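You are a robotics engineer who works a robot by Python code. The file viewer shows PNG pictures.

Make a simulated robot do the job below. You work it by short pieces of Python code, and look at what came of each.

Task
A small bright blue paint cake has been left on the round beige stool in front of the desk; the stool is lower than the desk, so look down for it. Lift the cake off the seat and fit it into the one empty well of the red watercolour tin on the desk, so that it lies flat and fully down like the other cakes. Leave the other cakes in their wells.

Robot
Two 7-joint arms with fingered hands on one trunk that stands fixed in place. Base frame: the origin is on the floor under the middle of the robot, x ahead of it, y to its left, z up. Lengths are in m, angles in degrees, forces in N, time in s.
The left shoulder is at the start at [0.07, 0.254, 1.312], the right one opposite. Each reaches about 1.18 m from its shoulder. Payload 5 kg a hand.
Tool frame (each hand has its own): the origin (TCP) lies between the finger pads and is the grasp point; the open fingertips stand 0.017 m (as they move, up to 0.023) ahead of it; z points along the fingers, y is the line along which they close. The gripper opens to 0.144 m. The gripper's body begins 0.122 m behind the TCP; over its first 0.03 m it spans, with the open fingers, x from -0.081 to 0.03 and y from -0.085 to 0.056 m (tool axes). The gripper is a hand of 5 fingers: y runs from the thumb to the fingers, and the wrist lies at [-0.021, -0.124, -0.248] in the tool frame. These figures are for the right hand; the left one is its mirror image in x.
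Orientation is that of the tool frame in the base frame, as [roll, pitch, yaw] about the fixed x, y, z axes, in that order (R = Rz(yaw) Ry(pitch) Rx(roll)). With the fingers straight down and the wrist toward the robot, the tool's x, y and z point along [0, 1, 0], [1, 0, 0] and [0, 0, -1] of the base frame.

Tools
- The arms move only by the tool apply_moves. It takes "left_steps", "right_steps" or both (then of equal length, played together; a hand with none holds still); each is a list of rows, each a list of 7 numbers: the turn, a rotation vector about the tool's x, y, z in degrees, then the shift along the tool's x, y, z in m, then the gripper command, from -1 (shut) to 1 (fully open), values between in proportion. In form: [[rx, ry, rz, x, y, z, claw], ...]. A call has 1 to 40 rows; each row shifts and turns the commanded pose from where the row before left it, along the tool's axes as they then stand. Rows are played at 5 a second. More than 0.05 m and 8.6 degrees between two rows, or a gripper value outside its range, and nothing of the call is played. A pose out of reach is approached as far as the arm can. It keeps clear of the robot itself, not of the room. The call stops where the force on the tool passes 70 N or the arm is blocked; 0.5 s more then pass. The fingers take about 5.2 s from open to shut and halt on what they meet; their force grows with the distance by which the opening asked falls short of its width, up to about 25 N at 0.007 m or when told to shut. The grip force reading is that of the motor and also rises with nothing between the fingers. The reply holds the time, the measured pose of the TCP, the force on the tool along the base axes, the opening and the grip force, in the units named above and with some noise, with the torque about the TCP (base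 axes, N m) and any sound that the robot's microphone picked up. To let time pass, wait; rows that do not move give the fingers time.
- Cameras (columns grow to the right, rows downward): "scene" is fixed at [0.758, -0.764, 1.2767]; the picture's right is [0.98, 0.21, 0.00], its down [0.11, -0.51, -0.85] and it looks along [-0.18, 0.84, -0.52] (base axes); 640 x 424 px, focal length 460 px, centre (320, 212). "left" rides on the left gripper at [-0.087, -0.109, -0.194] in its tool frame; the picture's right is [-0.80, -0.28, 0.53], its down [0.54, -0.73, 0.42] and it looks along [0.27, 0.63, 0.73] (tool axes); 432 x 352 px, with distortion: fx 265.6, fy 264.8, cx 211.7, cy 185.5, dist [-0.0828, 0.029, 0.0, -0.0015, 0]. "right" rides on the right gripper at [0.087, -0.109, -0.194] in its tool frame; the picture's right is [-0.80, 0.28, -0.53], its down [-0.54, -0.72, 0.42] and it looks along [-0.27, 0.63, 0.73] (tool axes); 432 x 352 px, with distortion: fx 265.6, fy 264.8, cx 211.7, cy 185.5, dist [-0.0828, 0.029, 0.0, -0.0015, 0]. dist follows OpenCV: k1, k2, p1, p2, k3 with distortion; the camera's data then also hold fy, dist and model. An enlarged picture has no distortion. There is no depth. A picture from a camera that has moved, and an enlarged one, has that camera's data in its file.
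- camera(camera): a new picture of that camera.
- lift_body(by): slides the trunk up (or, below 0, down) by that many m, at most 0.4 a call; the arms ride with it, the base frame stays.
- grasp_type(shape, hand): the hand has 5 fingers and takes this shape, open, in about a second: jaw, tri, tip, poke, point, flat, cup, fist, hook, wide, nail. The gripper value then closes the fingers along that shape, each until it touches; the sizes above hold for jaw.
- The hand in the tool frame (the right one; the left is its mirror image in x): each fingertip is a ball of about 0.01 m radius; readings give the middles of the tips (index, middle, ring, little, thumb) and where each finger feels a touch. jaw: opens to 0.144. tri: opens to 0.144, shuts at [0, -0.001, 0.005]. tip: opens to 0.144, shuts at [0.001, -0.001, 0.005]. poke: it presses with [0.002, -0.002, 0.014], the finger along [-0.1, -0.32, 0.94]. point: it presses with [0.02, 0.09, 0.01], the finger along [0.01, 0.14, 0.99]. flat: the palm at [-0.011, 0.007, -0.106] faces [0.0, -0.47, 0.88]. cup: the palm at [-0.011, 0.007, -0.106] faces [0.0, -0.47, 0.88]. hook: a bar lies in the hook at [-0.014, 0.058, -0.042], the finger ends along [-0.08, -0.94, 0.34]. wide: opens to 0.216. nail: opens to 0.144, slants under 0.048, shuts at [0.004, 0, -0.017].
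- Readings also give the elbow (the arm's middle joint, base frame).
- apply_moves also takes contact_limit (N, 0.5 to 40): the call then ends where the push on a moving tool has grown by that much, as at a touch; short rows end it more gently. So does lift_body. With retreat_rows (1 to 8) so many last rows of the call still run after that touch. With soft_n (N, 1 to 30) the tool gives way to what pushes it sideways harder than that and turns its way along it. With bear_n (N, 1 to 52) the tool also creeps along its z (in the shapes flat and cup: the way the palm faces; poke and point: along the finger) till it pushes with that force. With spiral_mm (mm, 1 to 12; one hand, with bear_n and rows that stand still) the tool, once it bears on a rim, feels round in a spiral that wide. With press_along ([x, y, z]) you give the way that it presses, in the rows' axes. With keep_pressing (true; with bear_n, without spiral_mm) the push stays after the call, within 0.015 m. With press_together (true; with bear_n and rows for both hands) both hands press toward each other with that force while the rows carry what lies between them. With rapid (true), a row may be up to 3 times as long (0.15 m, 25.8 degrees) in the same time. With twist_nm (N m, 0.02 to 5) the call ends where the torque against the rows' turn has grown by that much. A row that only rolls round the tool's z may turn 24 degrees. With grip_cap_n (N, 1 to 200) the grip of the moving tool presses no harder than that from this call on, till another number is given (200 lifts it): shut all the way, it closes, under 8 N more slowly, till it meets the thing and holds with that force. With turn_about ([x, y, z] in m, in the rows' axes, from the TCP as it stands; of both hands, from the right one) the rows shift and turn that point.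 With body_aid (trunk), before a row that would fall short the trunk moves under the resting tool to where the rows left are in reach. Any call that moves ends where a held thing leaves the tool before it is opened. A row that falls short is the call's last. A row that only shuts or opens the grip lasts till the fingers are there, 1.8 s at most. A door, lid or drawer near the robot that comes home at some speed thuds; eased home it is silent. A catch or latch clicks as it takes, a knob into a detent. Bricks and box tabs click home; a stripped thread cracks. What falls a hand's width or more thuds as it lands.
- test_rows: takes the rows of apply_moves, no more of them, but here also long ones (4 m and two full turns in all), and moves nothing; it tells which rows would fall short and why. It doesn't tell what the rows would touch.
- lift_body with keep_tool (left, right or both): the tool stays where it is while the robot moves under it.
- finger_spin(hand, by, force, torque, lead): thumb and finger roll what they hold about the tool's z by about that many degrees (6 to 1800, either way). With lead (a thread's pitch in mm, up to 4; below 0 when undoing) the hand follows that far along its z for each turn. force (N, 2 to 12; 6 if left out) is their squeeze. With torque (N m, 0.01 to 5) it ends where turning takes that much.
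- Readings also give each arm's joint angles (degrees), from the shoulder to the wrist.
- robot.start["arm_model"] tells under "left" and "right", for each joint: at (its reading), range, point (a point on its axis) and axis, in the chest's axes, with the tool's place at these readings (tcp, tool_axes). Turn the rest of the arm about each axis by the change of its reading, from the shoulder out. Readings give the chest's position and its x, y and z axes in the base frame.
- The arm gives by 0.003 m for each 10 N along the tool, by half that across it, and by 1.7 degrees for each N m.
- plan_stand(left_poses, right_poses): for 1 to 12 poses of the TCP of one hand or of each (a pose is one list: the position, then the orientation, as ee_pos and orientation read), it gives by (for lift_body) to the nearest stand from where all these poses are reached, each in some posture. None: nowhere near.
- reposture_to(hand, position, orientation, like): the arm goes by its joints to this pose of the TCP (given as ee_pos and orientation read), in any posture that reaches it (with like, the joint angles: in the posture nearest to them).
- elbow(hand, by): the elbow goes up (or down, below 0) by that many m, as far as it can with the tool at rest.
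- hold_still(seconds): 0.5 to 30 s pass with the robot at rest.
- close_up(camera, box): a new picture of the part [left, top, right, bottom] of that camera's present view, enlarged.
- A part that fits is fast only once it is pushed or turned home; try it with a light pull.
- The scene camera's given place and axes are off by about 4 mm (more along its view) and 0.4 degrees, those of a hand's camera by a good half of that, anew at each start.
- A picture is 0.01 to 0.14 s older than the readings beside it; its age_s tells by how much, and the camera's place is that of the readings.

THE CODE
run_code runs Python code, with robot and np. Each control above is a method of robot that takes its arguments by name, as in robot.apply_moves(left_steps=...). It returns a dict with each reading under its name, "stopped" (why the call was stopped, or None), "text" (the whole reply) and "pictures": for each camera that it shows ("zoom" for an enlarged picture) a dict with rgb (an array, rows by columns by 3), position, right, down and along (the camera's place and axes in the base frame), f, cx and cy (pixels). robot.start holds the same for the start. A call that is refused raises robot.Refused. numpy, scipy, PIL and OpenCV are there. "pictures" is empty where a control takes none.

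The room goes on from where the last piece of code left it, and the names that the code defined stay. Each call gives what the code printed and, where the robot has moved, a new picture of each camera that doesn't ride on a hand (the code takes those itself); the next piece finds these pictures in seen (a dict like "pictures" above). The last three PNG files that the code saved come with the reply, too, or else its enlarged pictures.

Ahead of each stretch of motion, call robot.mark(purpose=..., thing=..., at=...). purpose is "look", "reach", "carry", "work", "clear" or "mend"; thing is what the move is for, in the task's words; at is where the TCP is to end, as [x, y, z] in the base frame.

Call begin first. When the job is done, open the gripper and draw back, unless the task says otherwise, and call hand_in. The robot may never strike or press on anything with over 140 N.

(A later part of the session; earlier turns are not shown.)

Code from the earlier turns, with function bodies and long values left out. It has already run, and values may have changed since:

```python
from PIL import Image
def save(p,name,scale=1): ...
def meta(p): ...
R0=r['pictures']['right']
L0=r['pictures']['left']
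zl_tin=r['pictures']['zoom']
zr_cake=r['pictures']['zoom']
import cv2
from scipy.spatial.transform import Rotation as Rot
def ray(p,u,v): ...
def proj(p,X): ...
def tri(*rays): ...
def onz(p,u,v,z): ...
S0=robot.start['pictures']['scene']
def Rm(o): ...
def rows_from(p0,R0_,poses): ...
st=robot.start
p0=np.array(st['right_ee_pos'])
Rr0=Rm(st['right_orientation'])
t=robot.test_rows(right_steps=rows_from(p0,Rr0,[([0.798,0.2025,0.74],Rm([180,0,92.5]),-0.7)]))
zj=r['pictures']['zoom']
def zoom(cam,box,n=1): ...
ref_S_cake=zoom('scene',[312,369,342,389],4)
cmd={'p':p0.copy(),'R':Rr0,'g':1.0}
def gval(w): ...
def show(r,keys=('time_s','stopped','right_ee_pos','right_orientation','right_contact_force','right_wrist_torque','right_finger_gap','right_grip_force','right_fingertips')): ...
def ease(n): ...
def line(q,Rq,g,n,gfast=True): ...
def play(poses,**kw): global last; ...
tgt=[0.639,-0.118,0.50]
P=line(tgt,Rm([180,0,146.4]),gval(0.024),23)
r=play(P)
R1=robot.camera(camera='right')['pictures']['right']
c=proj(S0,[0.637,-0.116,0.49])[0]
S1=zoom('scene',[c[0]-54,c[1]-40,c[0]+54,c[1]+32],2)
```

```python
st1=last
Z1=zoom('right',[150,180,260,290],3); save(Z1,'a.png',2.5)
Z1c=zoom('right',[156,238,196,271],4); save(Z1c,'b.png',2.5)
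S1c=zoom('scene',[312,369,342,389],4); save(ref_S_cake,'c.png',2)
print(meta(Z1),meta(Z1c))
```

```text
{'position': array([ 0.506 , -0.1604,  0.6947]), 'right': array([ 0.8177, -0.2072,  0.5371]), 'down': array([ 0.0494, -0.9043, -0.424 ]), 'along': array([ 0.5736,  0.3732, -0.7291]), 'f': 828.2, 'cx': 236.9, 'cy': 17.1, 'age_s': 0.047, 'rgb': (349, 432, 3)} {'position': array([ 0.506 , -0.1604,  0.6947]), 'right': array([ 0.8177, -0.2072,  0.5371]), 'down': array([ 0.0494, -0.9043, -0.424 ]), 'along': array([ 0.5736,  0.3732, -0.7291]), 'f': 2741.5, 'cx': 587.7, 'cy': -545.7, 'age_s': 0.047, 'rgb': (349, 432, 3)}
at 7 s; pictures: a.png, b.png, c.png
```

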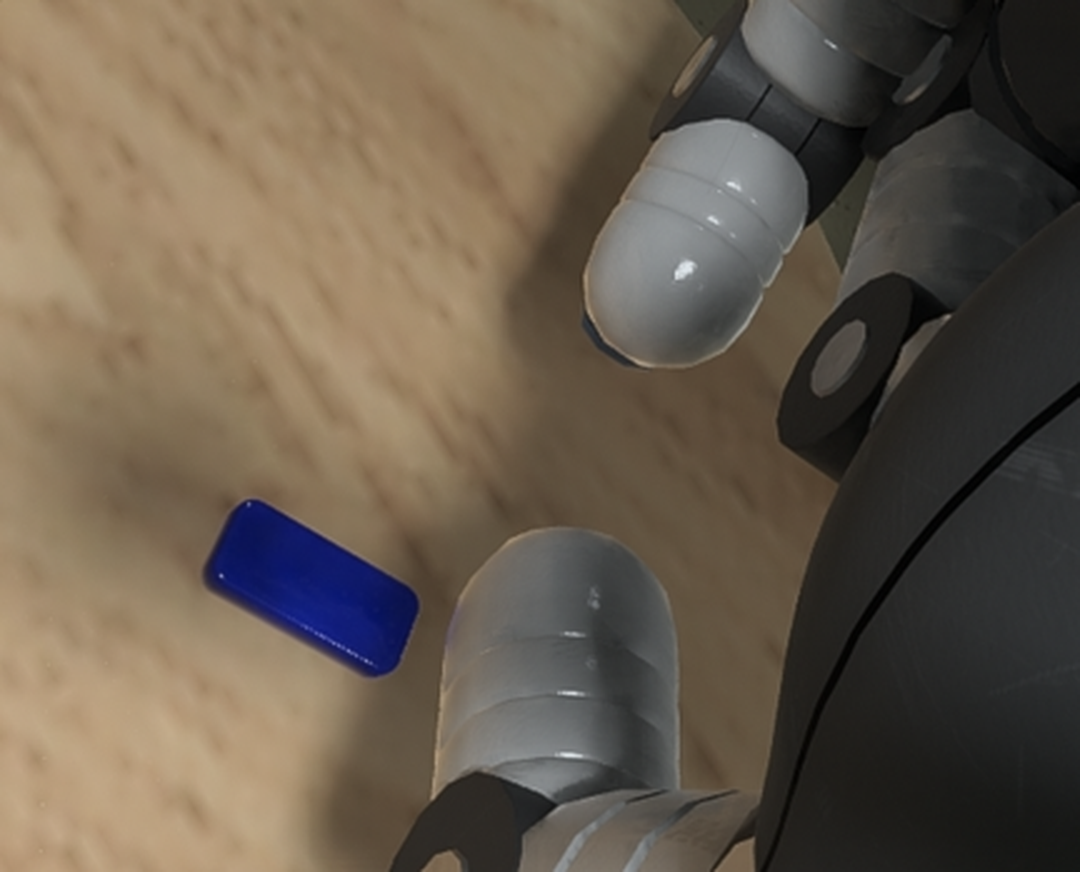

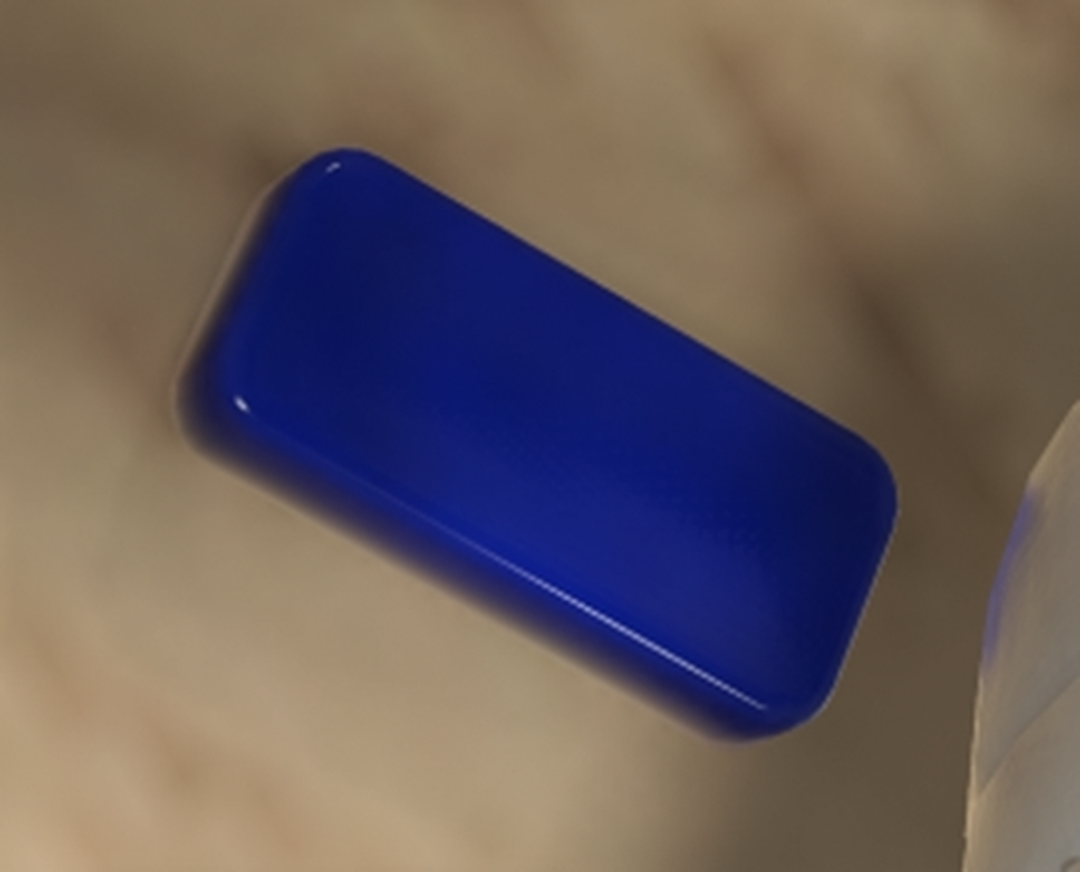

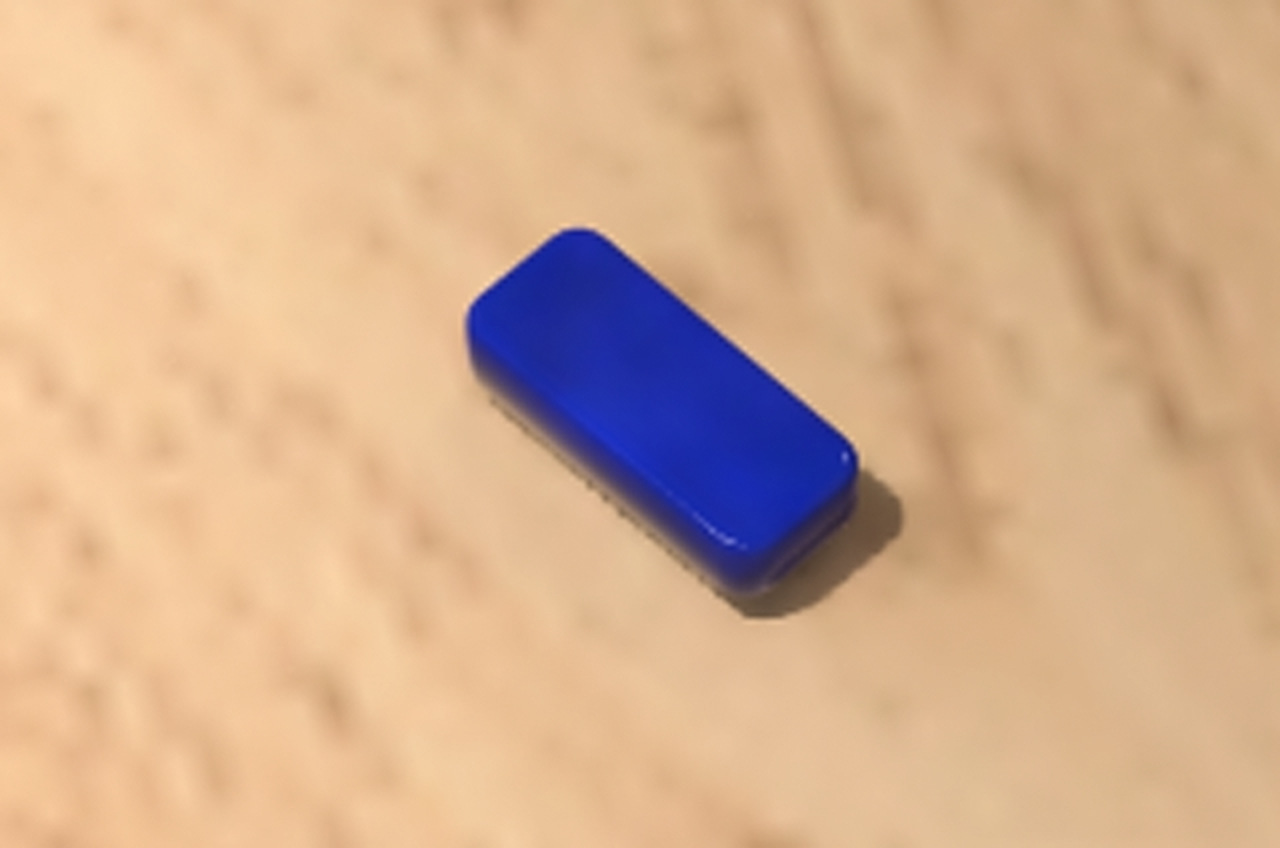

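```python
from scipy.optimize import least_squares
from scipy.spatial import ConvexHull
def tool2base(r,X): return np.array(r['right_ee_pos'])+Rm(r['right_orientation']).apply(X)
def base2tool(r,X): return Rm(r['right_orientation']).inv().apply(np.array(X)-np.array(r['right_ee_pos']))
ft=np.array(st1['right_fingertips'])
print('tips proj Z1',proj(Z1,tool2base(st1,ft[[0,4]]))*2.5)
print('tips proj S1',proj(S1,tool2base(st1,ft))*2)
def rrect(L,W,r,n=8):
    out=[]
    for k,(sx,sy) in enumerate([(1,1),(-1,1),(-1,-1),(1,-1)]):
        a=np.linspace(k*np.pi/2,(k+1)*np.pi/2,n)
        out.append(np.c_[sx*(L/2-r)+r*np.cos(a),sy*(W/2-r)+r*np.sin(a)])
    return np.vstack(out)
def cakepts(L,W,H,r,e=0.0006):
    out=[]
    for z,d in [(H/2,e),(H/2-0.3*e,0.3*e),(H/2-e,0),(-H/2+e,0),(-H/2+0.3*e,0.3*e),(-H/2,e)]:
        q=rrect(L-2*d,W-2*d,r-d); out.append(np.c_[q,np.full(len(q),z)])
    return np.vstack(out)
def sil_res(uv,pts):
    h=ConvexHull(uv); return (pts@h.equations[:,:2].T+h.equations[:,2]).max(1)
silR=np.array([(345,148),(385,158),(500,226),(700,342),(860,434),(890,467),(897,510),(865,610),(833,695),(795,729),(740,743),(700,732),(550,650),(350,541),(200,456),(175,415),(178,375),(220,285),(265,197),(300,165)])/2.5
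silS=np.array([(580,227),(605,234),(720,331),(845,437),(859,465),(855,510),(810,555),(770,588),(745,596),(720,586),(610,497),(490,394),(472,370),(466,325),(475,302),(520,265),(560,233)])/2
silR0=np.array([(2,610),(46,587),(58,590),(72,618),(71,630),(60,641),(2,676)])/2
def res(x):
    P=Rot.from_euler('z',x[3],degrees=True).apply(cakepts(*x[4:8]))+x[:3]
    return np.r_[sil_res(proj(Z1c,P+x[8:11]),silR)/1.5,sil_res(proj(ref_S_cake,P+x[11:14]),silS)/1.5,sil_res(proj(zr_cake,P+x[14:17]),silR0)/0.5,x[8:11]/0.0012,x[11:14]/0.005,x[14:17]/0.0025]
x0=np.r_[0.637,-0.116,0.455,-33.6,0.028,0.0125,0.006,0.0025,np.zeros(9)]
s=least_squares(res,x0,x_scale=np.r_[[0.001]*3,1,[0.001]*13]); print(s.x,np.sqrt(np.mean(s.fun**2))); cakefit=s.x
```

```text
tips proj Z1 [[661.5118 277.0287]
 [558.3735 611.4168]]
tips proj S1 [[719.5283 302.9134]
 [677.7512 224.2335]
 [761.566  272.1023]
 [823.268  289.512 ]
 [543.8577 425.2034]]
[  0.6331  -0.1168   0.4513 -33.7101   0.0283   0.0124   0.0049   0.0028
  -0.0002  -0.0005  -0.0001   0.0036   0.0034   0.0016  -0.0001   0.0011
   0.0001] 0.4556474759094435
at 7 s; pictures: none, as the robot has not moved
```

```python
tgt=[0.6350,-0.1178,0.452]
robot.mark(purpose='reach',thing='blue paint cake',at=tgt)
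r=play(line(tgt,Rm([180,0,146.4]),cmd['g'],7)); st2=r
Z2=zoom('right',[170,190,250,270],3); save(Z2,'a.png',2.5)
c=proj(S0,[0.637,-0.114,0.456])[0]
S2=zoom('scene',[c[0]-30,c[1]-20,c[0]+30,c[1]+20],2); save(S2,'b.png',2)
ft=np.array(st2['right_fingertips'])
print('tips proj',proj(Z2,tool2base(st2,ft[[0,4]]))*2.5)
def overlay(p,polys,name,scale=2.5,gamma=1.0):
    im=np.array(Image.fromarray((255*(np.asarray(p['rgb'])/255.)**gamma).astype(np.uint8)).resize((int(p['rgb'].shape[1]*scale),int(p['rgb'].shape[0]*scale)),Image.LANCZOS))
    for P,col,hull in polys:
        uv=proj(p,P)*scale
        if hull: uv=uv[ConvexHull(uv).vertices]
        cv2.polylines(im,[np.round(uv*16).astype(np.int32)],True,col,1,cv2.LINE_AA,4)
    Image.fromarray(im).save(name)
Pc=Rot.from_euler('z',cakefit[3],degrees=True).apply(cakepts(*cakefit[4:8]))+cakefit[:3]+cakefit[8:11]
overlay(Z2,[(Pc,(255,255,0),True)],'a.png')
```

```text
time_s: 8.4
right_ee_pos: [0.6357, -0.1174, 0.4516]
right_orientation: [179.8, 0.0, 146.4]
right_contact_force: [-0.2, 0.4, 0.3]
right_wrist_torque: [-0.04, 0.0, -0.04]
right_finger_gap: 0.0238
right_grip_force: 0.0
right_shape: nail
right_fingertips: [[0.0032, 0.0212, -0.0144], [-0.0116, -0.0053, -0.0667], [-0.0354, -0.0099, -0.0777], [-0.0512, -0.0122, -0.0881], [0.0039, -0.0221, -0.0174]]
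right_joint angles: [22.6, 25.2, -55.2, 65.7, 62.6, -31.4, -40.5]
right_elbow: [0.2556, -0.4264, 0.919]
right joints allow a turn about the tool's z of: [80.0, -70.0]
tips proj [[645.8174 267.5926]
 [503.1189 726.6081]]
at 8 s; pictures: scene, b.png, a.png
```

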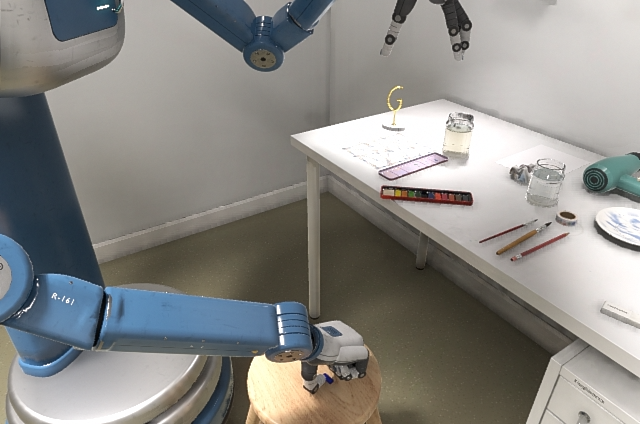

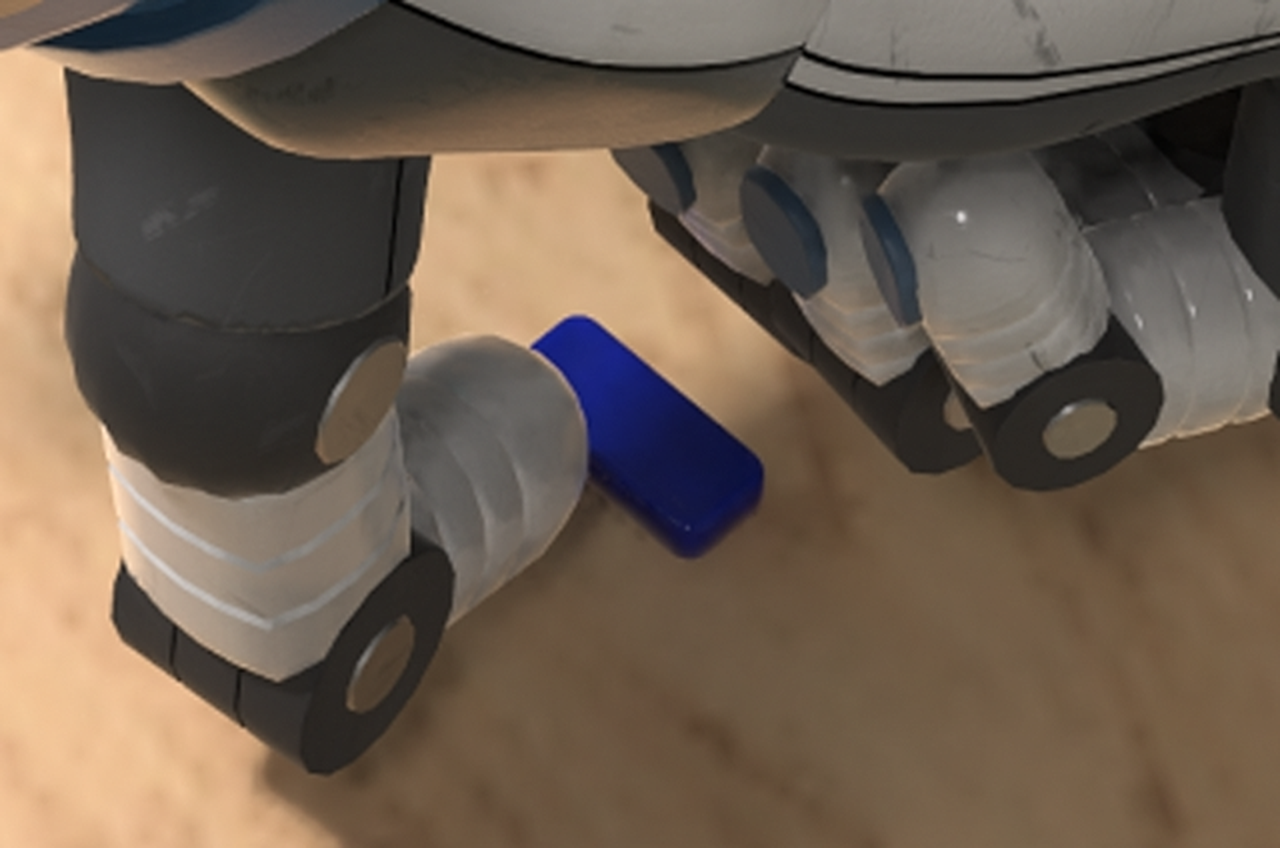

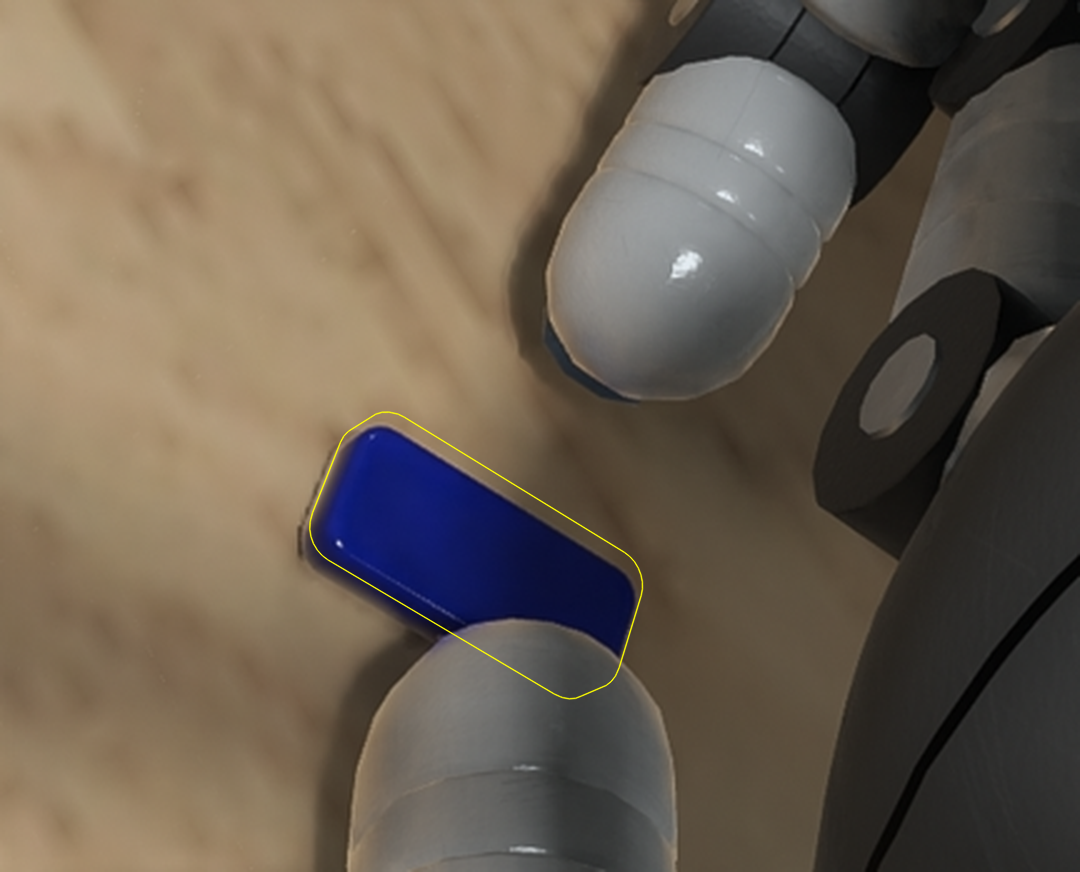

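```python
robot.mark(purpose='reach',thing='blue paint cake',at=[0.6344,-0.1187,0.444])
q=cmd['p']+cmd['R'].apply([0,-0.001,0.003])
r=play([(q,cmd['R'],cmd['g'])]*5,bear_n=3); st3=r
Z3=zoom('right',[170,190,250,270],2); save(Z3,'a.png',2.5)
S3=zoom('scene',[c[0]-30,c[1]-20,c[0]+30,c[1]+20],2); save(S3,'b.png',2)
```

```text
time_s: 9.7
right_ee_pos: [0.6358, -0.1183, 0.4441]
right_orientation: [179.8, 0.0, 146.3]
right_contact_force: [0.5, -0.2, 0.8]
right_mean force: [0.35, 0.27, 0.12]
right_wrist_torque: [0.02, 0.01, -0.01]
right_finger_gap: 0.0236
right_grip_force: 0.1
right_shape: nail
right_fingertips: [[0.0028, 0.0216, -0.0163], [-0.0116, -0.0053, -0.0667], [-0.0354, -0.0099, -0.0777], [-0.0512, -0.0122, -0.0881], [0.0039, -0.0221, -0.0174]]
right_touch: [[0.0087, 0.0167, -0.0054], -, -, -, -]
right_joint angles: [22.6, 24.6, -55.3, 64.1, 64.0, -30.6, -42.5]
right_elbow: [0.2555, -0.4227, 0.9166]
right joints allow a turn about the tool's z of: [70.0, -70.0]
at 10 s; pictures: scene, a.png, b.png
```

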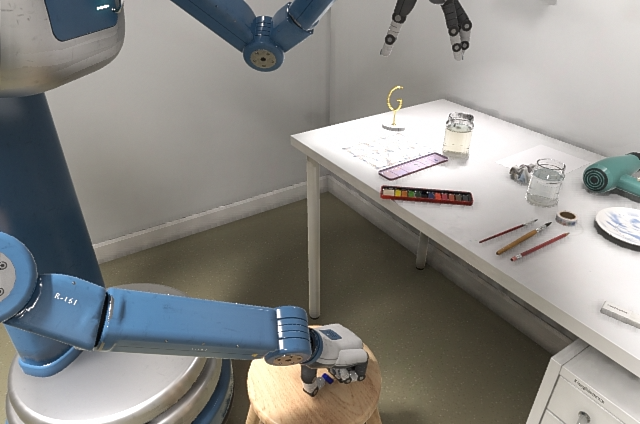

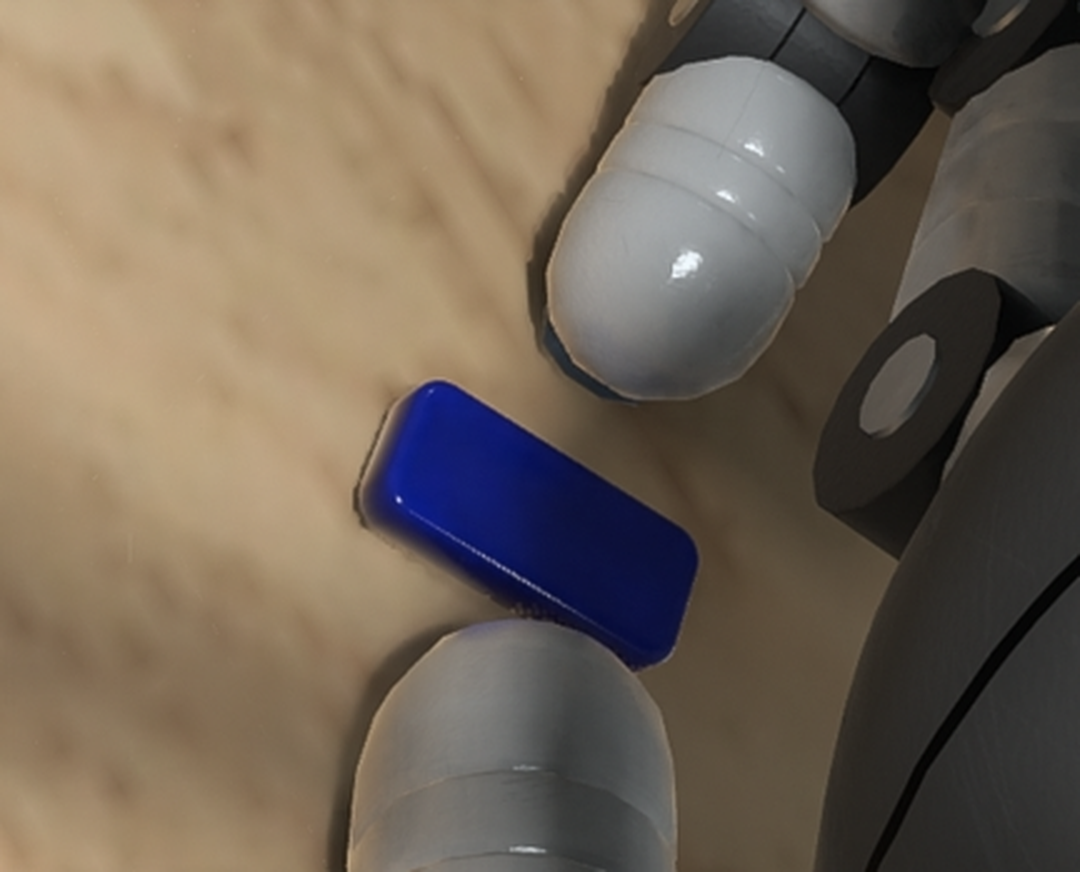

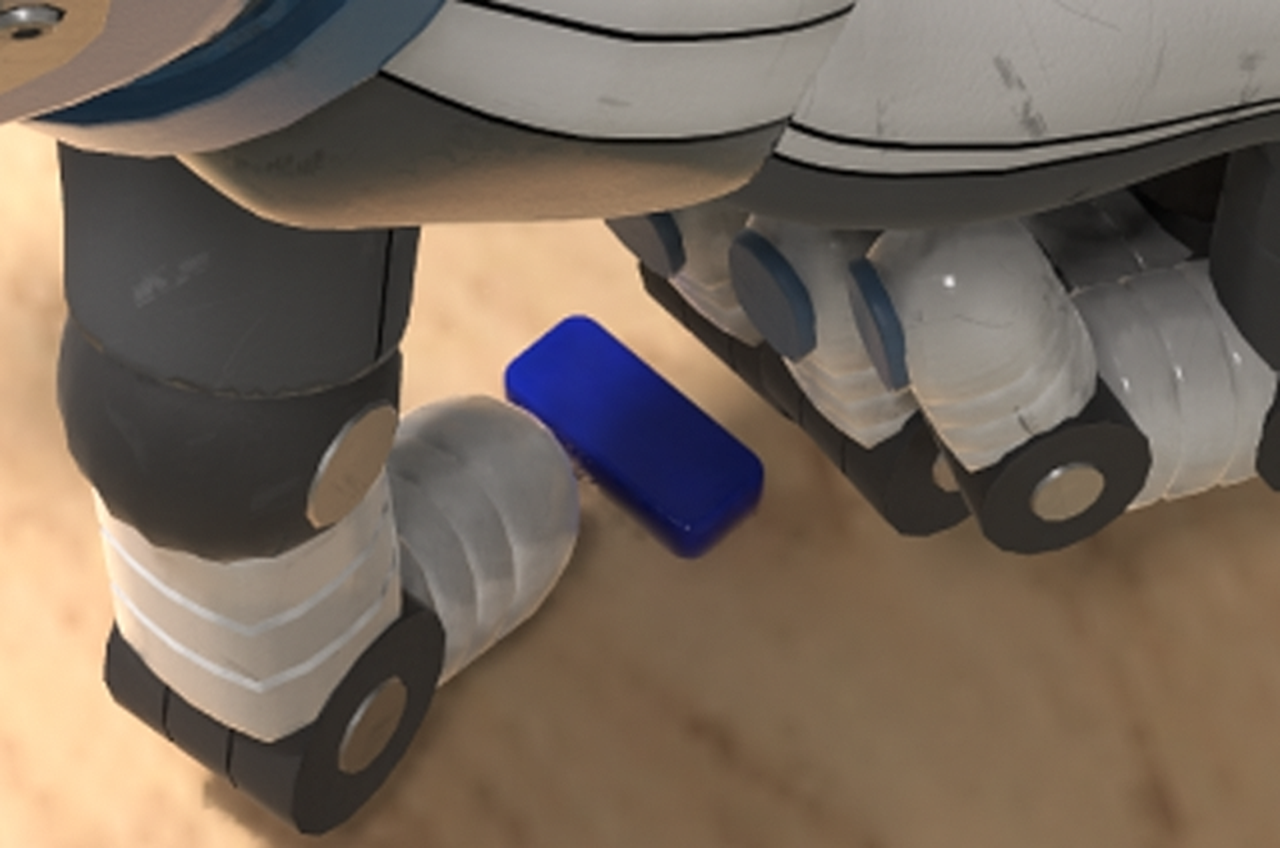

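```python
robot.mark(purpose='reach',thing='blue paint cake',at=[0.6358,-0.1183,0.442])
r=play([(cmd['p'],cmd['R'],cmd['g'])]*3,bear_n=3)
r=play([(cmd['p'],cmd['R'],-1)]*3,bear_n=3,grip_cap_n=5); st4=r
Z4=zoom('right',[170,190,250,270],2); save(Z4,'a.png',2.5)
S4=zoom('scene',[c[0]-30,c[1]-20,c[0]+30,c[1]+20],2); save(S4,'b.png',2)
```

```text
time_s: 10.6
right_ee_pos: [0.635, -0.1178, 0.4423]
right_orientation: [179.8, 0.0, 146.3]
right_contact_force: [1.5, -1.0, 2.6]
right_mean force: [0.11, -0.03, 1.83]
right_wrist_torque: [0.01, 0.01, -0.02]
right_finger_gap: 0.0251
right_grip_force: 0.1
right_shape: nail
right_fingertips: [[0.0033, 0.0216, -0.0162], [-0.0116, -0.0053, -0.0667], [-0.0354, -0.0099, -0.0777], [-0.0512, -0.0122, -0.0881], [0.0039, -0.0221, -0.0174]]
right_touch: [[0.0093, 0.0162, -0.006], -, -, -, -]
right_joint angles: [22.6, 24.5, -55.3, 63.8, 64.2, -30.5, -42.7]
right_elbow: [0.2569, -0.4193, 0.9161]
right joints allow a turn about the tool's z of: [70.0, -70.0]
time_s: 12.7
right_ee_pos: [0.6345, -0.1175, 0.4424]
right_orientation: [179.8, 0.0, 146.3]
right_contact_force: [-0.8, -0.4, 2.5]
right_mean force: [0.02, 0.02, 2.92]
right_wrist_torque: [0.03, 0.03, 0.02]
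right_finger_gap: 0.0066
right_grip_force: 5.2
right_shape: nail
right_fingertips: [[0.0044, 0.0131, -0.0165], [-0.0111, -0.0045, -0.0796], [-0.035, -0.0093, -0.0897], [-0.053, -0.0089, -0.0983], [0.0024, -0.0152, -0.018]]
right_touch: [[0.0025, 0.0056, -0.0084], -, -, -, [-0.0006, -0.007, -0.0089]]
right_joint angles: [22.6, 24.5, -55.3, 63.9, 64.1, -30.6, -42.6]
right_elbow: [0.2569, -0.4193, 0.9161]
right joints allow a turn about the tool's z of: [70.0, -70.0]
at 13 s; pictures: scene, a.png, b.png
```

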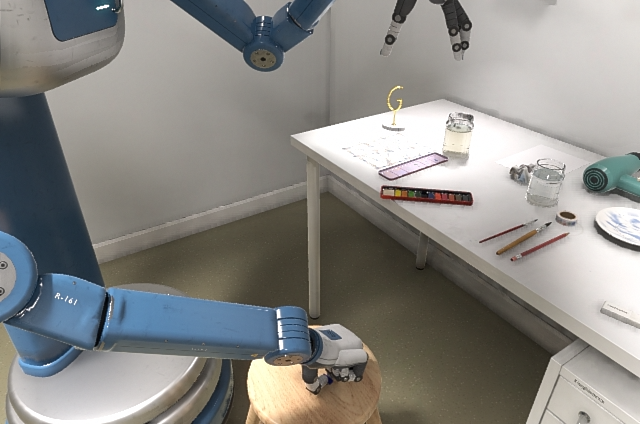

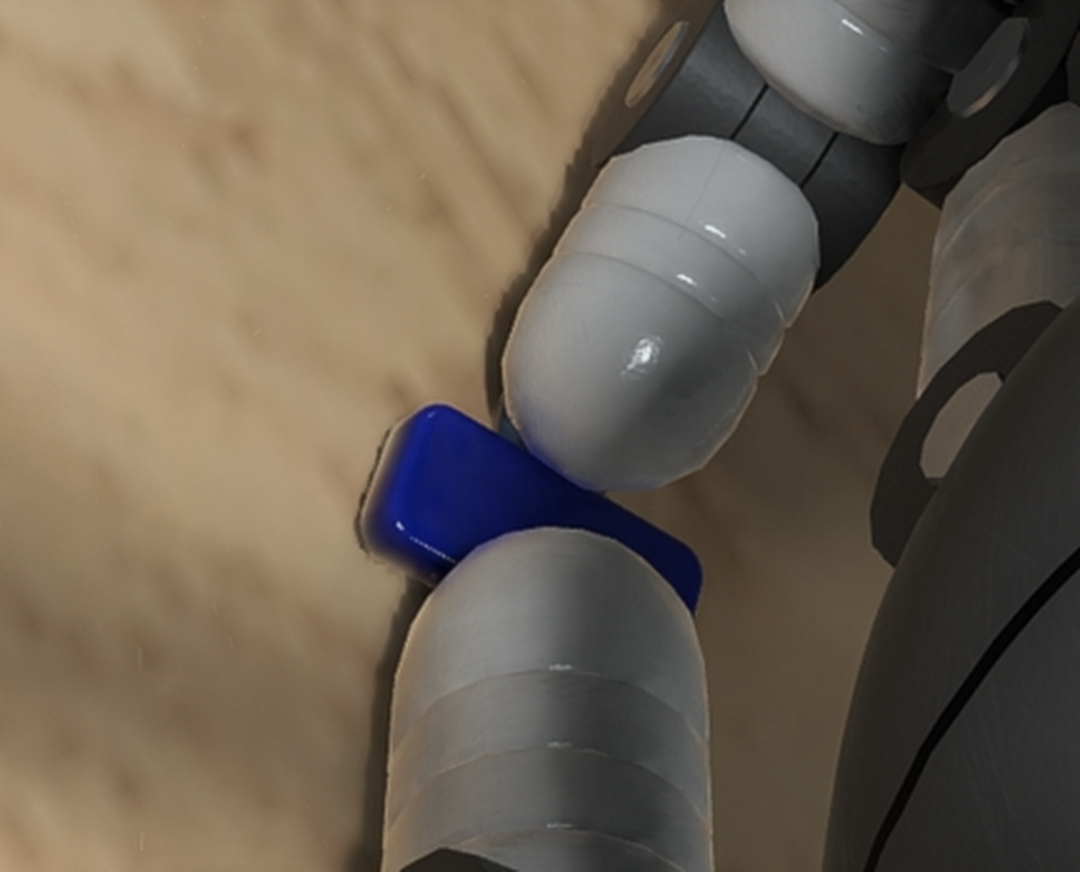

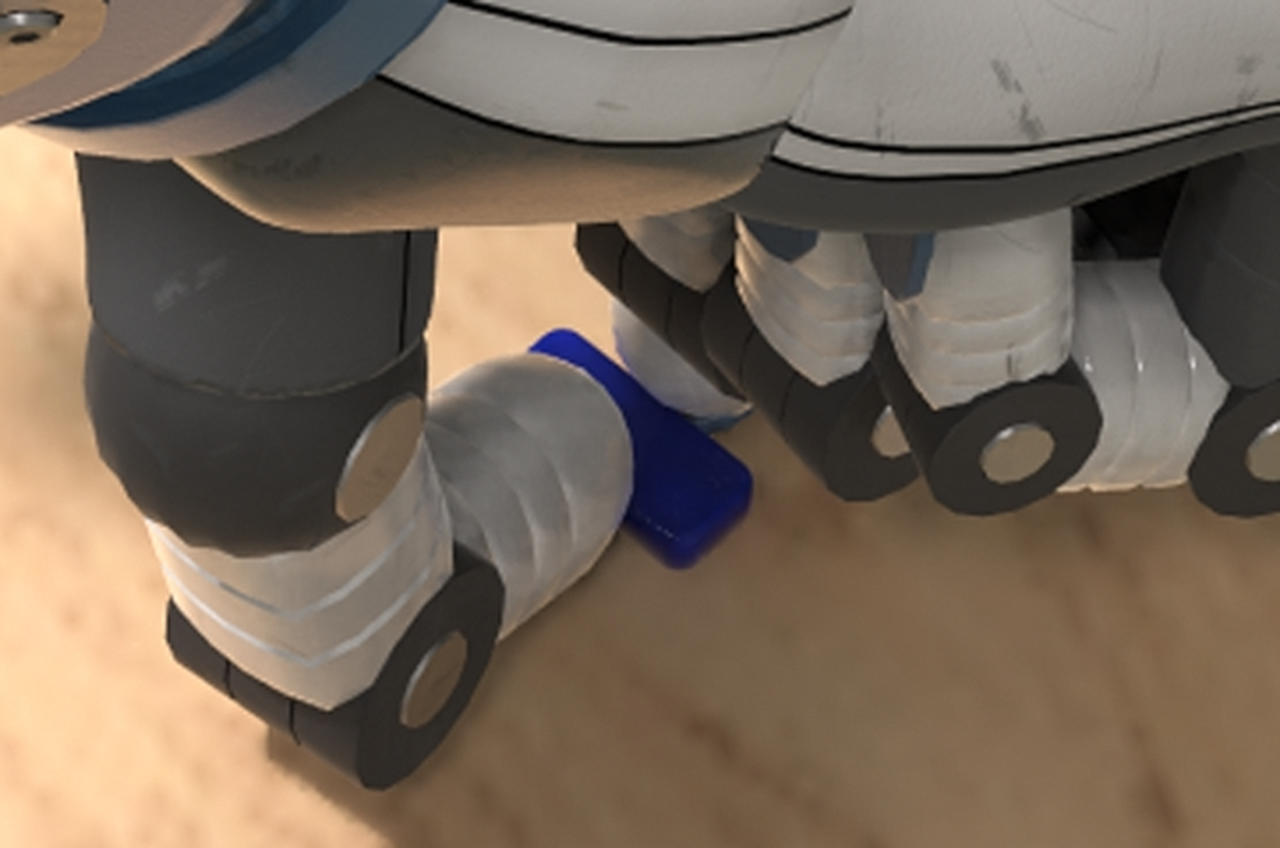

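```python
robot.mark(purpose='carry',thing='blue paint cake',at=[0.6345,-0.1175,0.478])
pp=cmd['p'].copy()
r=play([(pp+[0,0,dz],cmd['R'],-1) for dz in [0.004,0.012,0.020,0.028,0.036]]); st5=r
Z5=zoom('right',[170,190,250,270],2); save(Z5,'a.png',2.5)
c=proj(S0,[0.637,-0.114,0.49])[0]
S5=zoom('scene',[c[0]-30,c[1]-20,c[0]+30,c[1]+20],2); save(S5,'b.png',2)
```

```text
time_s: 14.1
right_ee_pos: [0.634, -0.121, 0.4784]
right_orientation: [179.8, 0.1, 146.3]
right_contact_force: [0.2, 0.1, -0.5]
right_wrist_torque: [0.04, 0.01, 0.03]
right_finger_gap: 0.006
right_grip_force: 5.5
right_shape: nail
right_fingertips: [[0.0044, 0.0131, -0.0165], [-0.0115, -0.0042, -0.0805], [-0.0349, -0.0069, -0.091], [-0.053, -0.0089, -0.0983], [0.0024, -0.0152, -0.018]]
right_touch: [[-0.001, 0.0053, -0.0084], -, -, -, [-0.0016, -0.0067, -0.008]]
right_joint angles: [22.1, 27.3, -54.5, 71.1, 59.1, -33.6, -35.7]
right_elbow: [0.2515, -0.4453, 0.9218]
right joints allow a turn about the tool's z of: [80.0, -90.0]
at 14 s; pictures: scene, a.png, b.png
```

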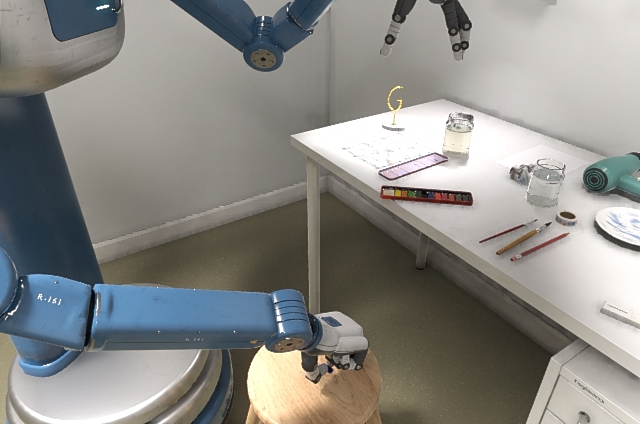

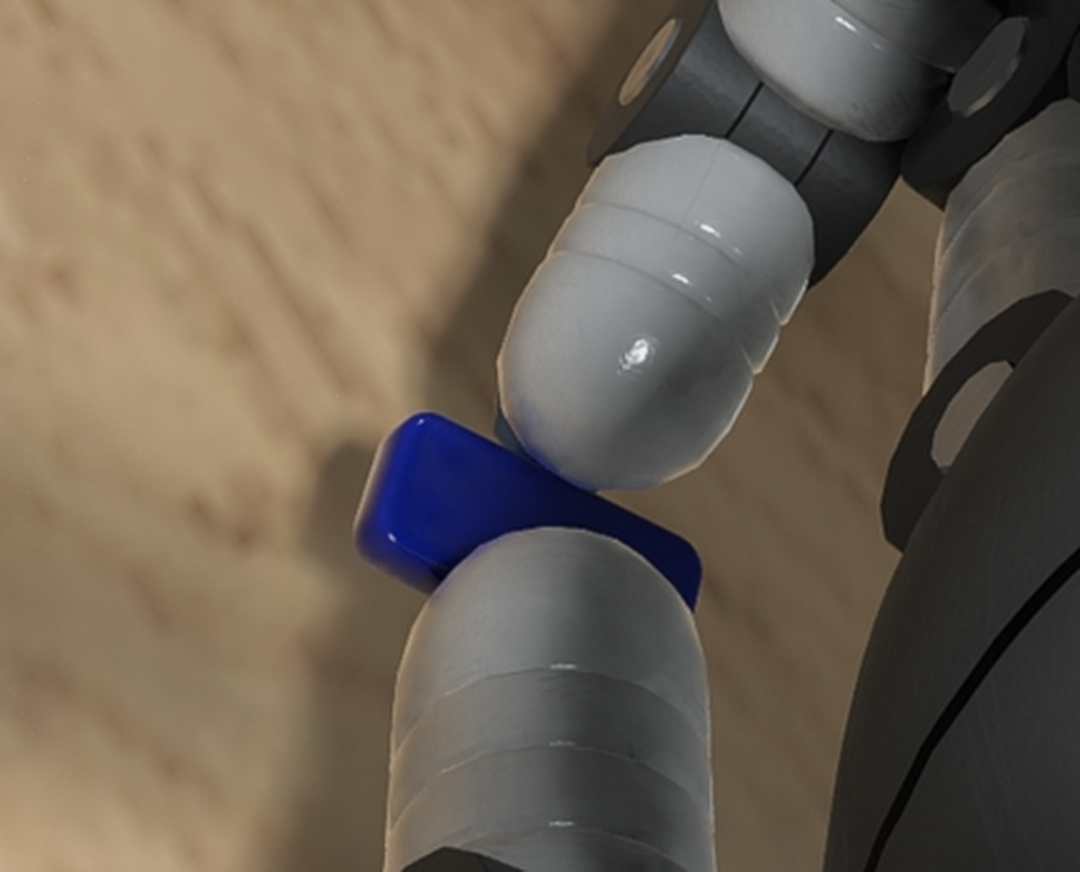

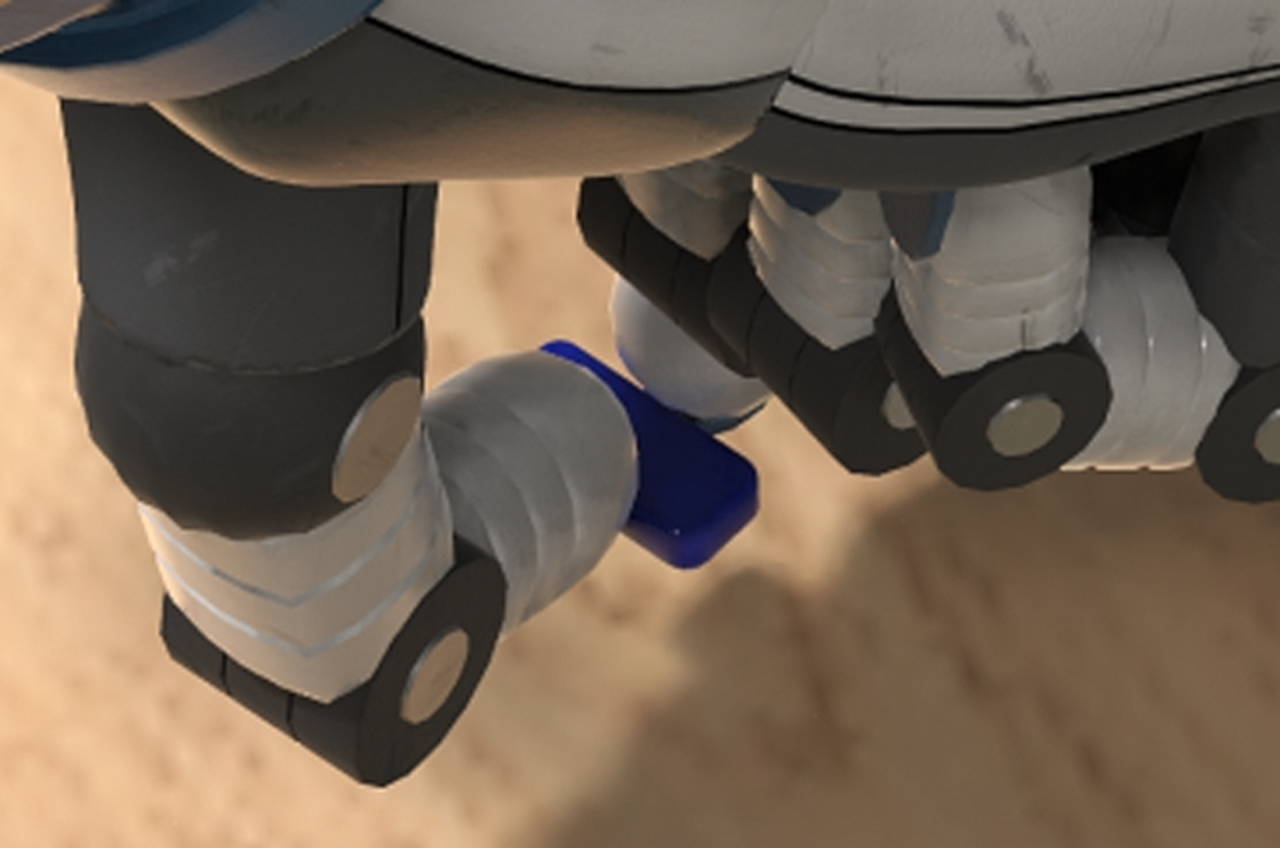

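```python
def bez(Ps,Rq,g,n):
    Ps=np.array(Ps,float);t=np.linspace(0,1,400)[:,None]
    C=(1-t)**3*Ps[0]+3*(1-t)**2*t*Ps[1]+3*(1-t)*t*t*Ps[2]+t**3*Ps[3]
    s=np.r_[0,np.cumsum(np.linalg.norm(np.diff(C,axis=0),axis=1))];s/=s[-1]
    rv=(cmd['R'].inv()*Rq).as_rotvec()
    return [(np.array([np.interp(e,s,C[:,k]) for k in range(3)]),cmd['R']*Rot.from_rotvec(rv*e),g) for e in ease(n)]
tgt=[0.796,0.199,0.778]
P=bez([cmd['p'],[0.634,-0.11,0.80],[0.72,0.05,0.88],tgt],Rm([180,0,92.5]),-1,28)
print(np.array([np.r_[p[0],(0.9-p[0][0]-p[0][1])/1.414] for p in P])[::2])
t=robot.test_rows(right_steps=rows_from(cmd['p'],cmd['R'],P)); print(t['text'])
if t['text'].startswith('every row'):
    robot.mark(purpose='carry',thing='blue paint cake',at=tgt)
    r=play(P); st6=r
    Z6=zoom('right',[150,180,260,290],3); save(Z6,'a.png',2.5)
    c=proj(S0,[0.798,0.2025,0.77])[0]
    S6=zoom('scene',[c[0]-30,c[1]-20,c[0]+30,c[1]+20],3); save(S6,'b.png',2)
    L6=zoom('left',[312,165,432,290],2); save(L6,'c.png',2)
```

```text
[[ 0.6345 -0.1174  0.4806  0.2708]
 [ 0.6346 -0.1169  0.4974  0.2704]
 [ 0.6352 -0.115   0.5284  0.2686]
 [ 0.637  -0.1104  0.571   0.264 ]
 [ 0.6413 -0.1012  0.6219  0.2546]
 [ 0.6492 -0.0851  0.6774  0.2375]
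 [ 0.6624 -0.0591  0.7323  0.2098]
 [ 0.6819 -0.0213  0.7793  0.1693]
 [ 0.7068  0.0266  0.8097  0.1178]
 [ 0.7333  0.0775  0.8196  0.0631]
 [ 0.757   0.1231  0.8139  0.014 ]
 [ 0.7757  0.1593  0.8008 -0.0247]
 [ 0.7885  0.1843  0.7874 -0.0515]
 [ 0.7951  0.1973  0.7792 -0.0654]]
every row is in reach
right fingertips at the last pose, as now bent (base frame): [[0.809, 0.204, 0.793], [0.793, 0.187, 0.858], [0.791, 0.164, 0.868], [0.79, 0.147, 0.875], [0.781, 0.201, 0.795]]
time_s: 20.2
right_ee_pos: [0.7961, 0.1999, 0.7772]
right_orientation: [-179.9, 0.3, 92.2]
right_contact_force: [0.3, 0.0, -0.7]
right_wrist_torque: [0.01, 0.0, 0.01]
right_finger_gap: 0.0052
right_grip_force: 5.1
right_shape: nail
right_fingertips: [[0.0058, 0.0108, -0.0155], [-0.0115, -0.0042, -0.0805], [-0.0349, -0.0069, -0.091], [-0.053, -0.0089, -0.0983], [0.0046, -0.016, -0.0173]]
right_touch: [[-0.0003, 0.0043, -0.0081], -, -, -, [-0.0009, -0.0081, -0.0068]]
right_joint angles: [48.9, -3.8, -64.8, 68.0, 9.7, -75.5, 60.3]
right_elbow: [0.4291, -0.188, 1.0187]
right joints allow a turn about the tool's z of: [40.0, -100.0]
at 20 s; pictures: scene, a.png, b.png, c.png
```

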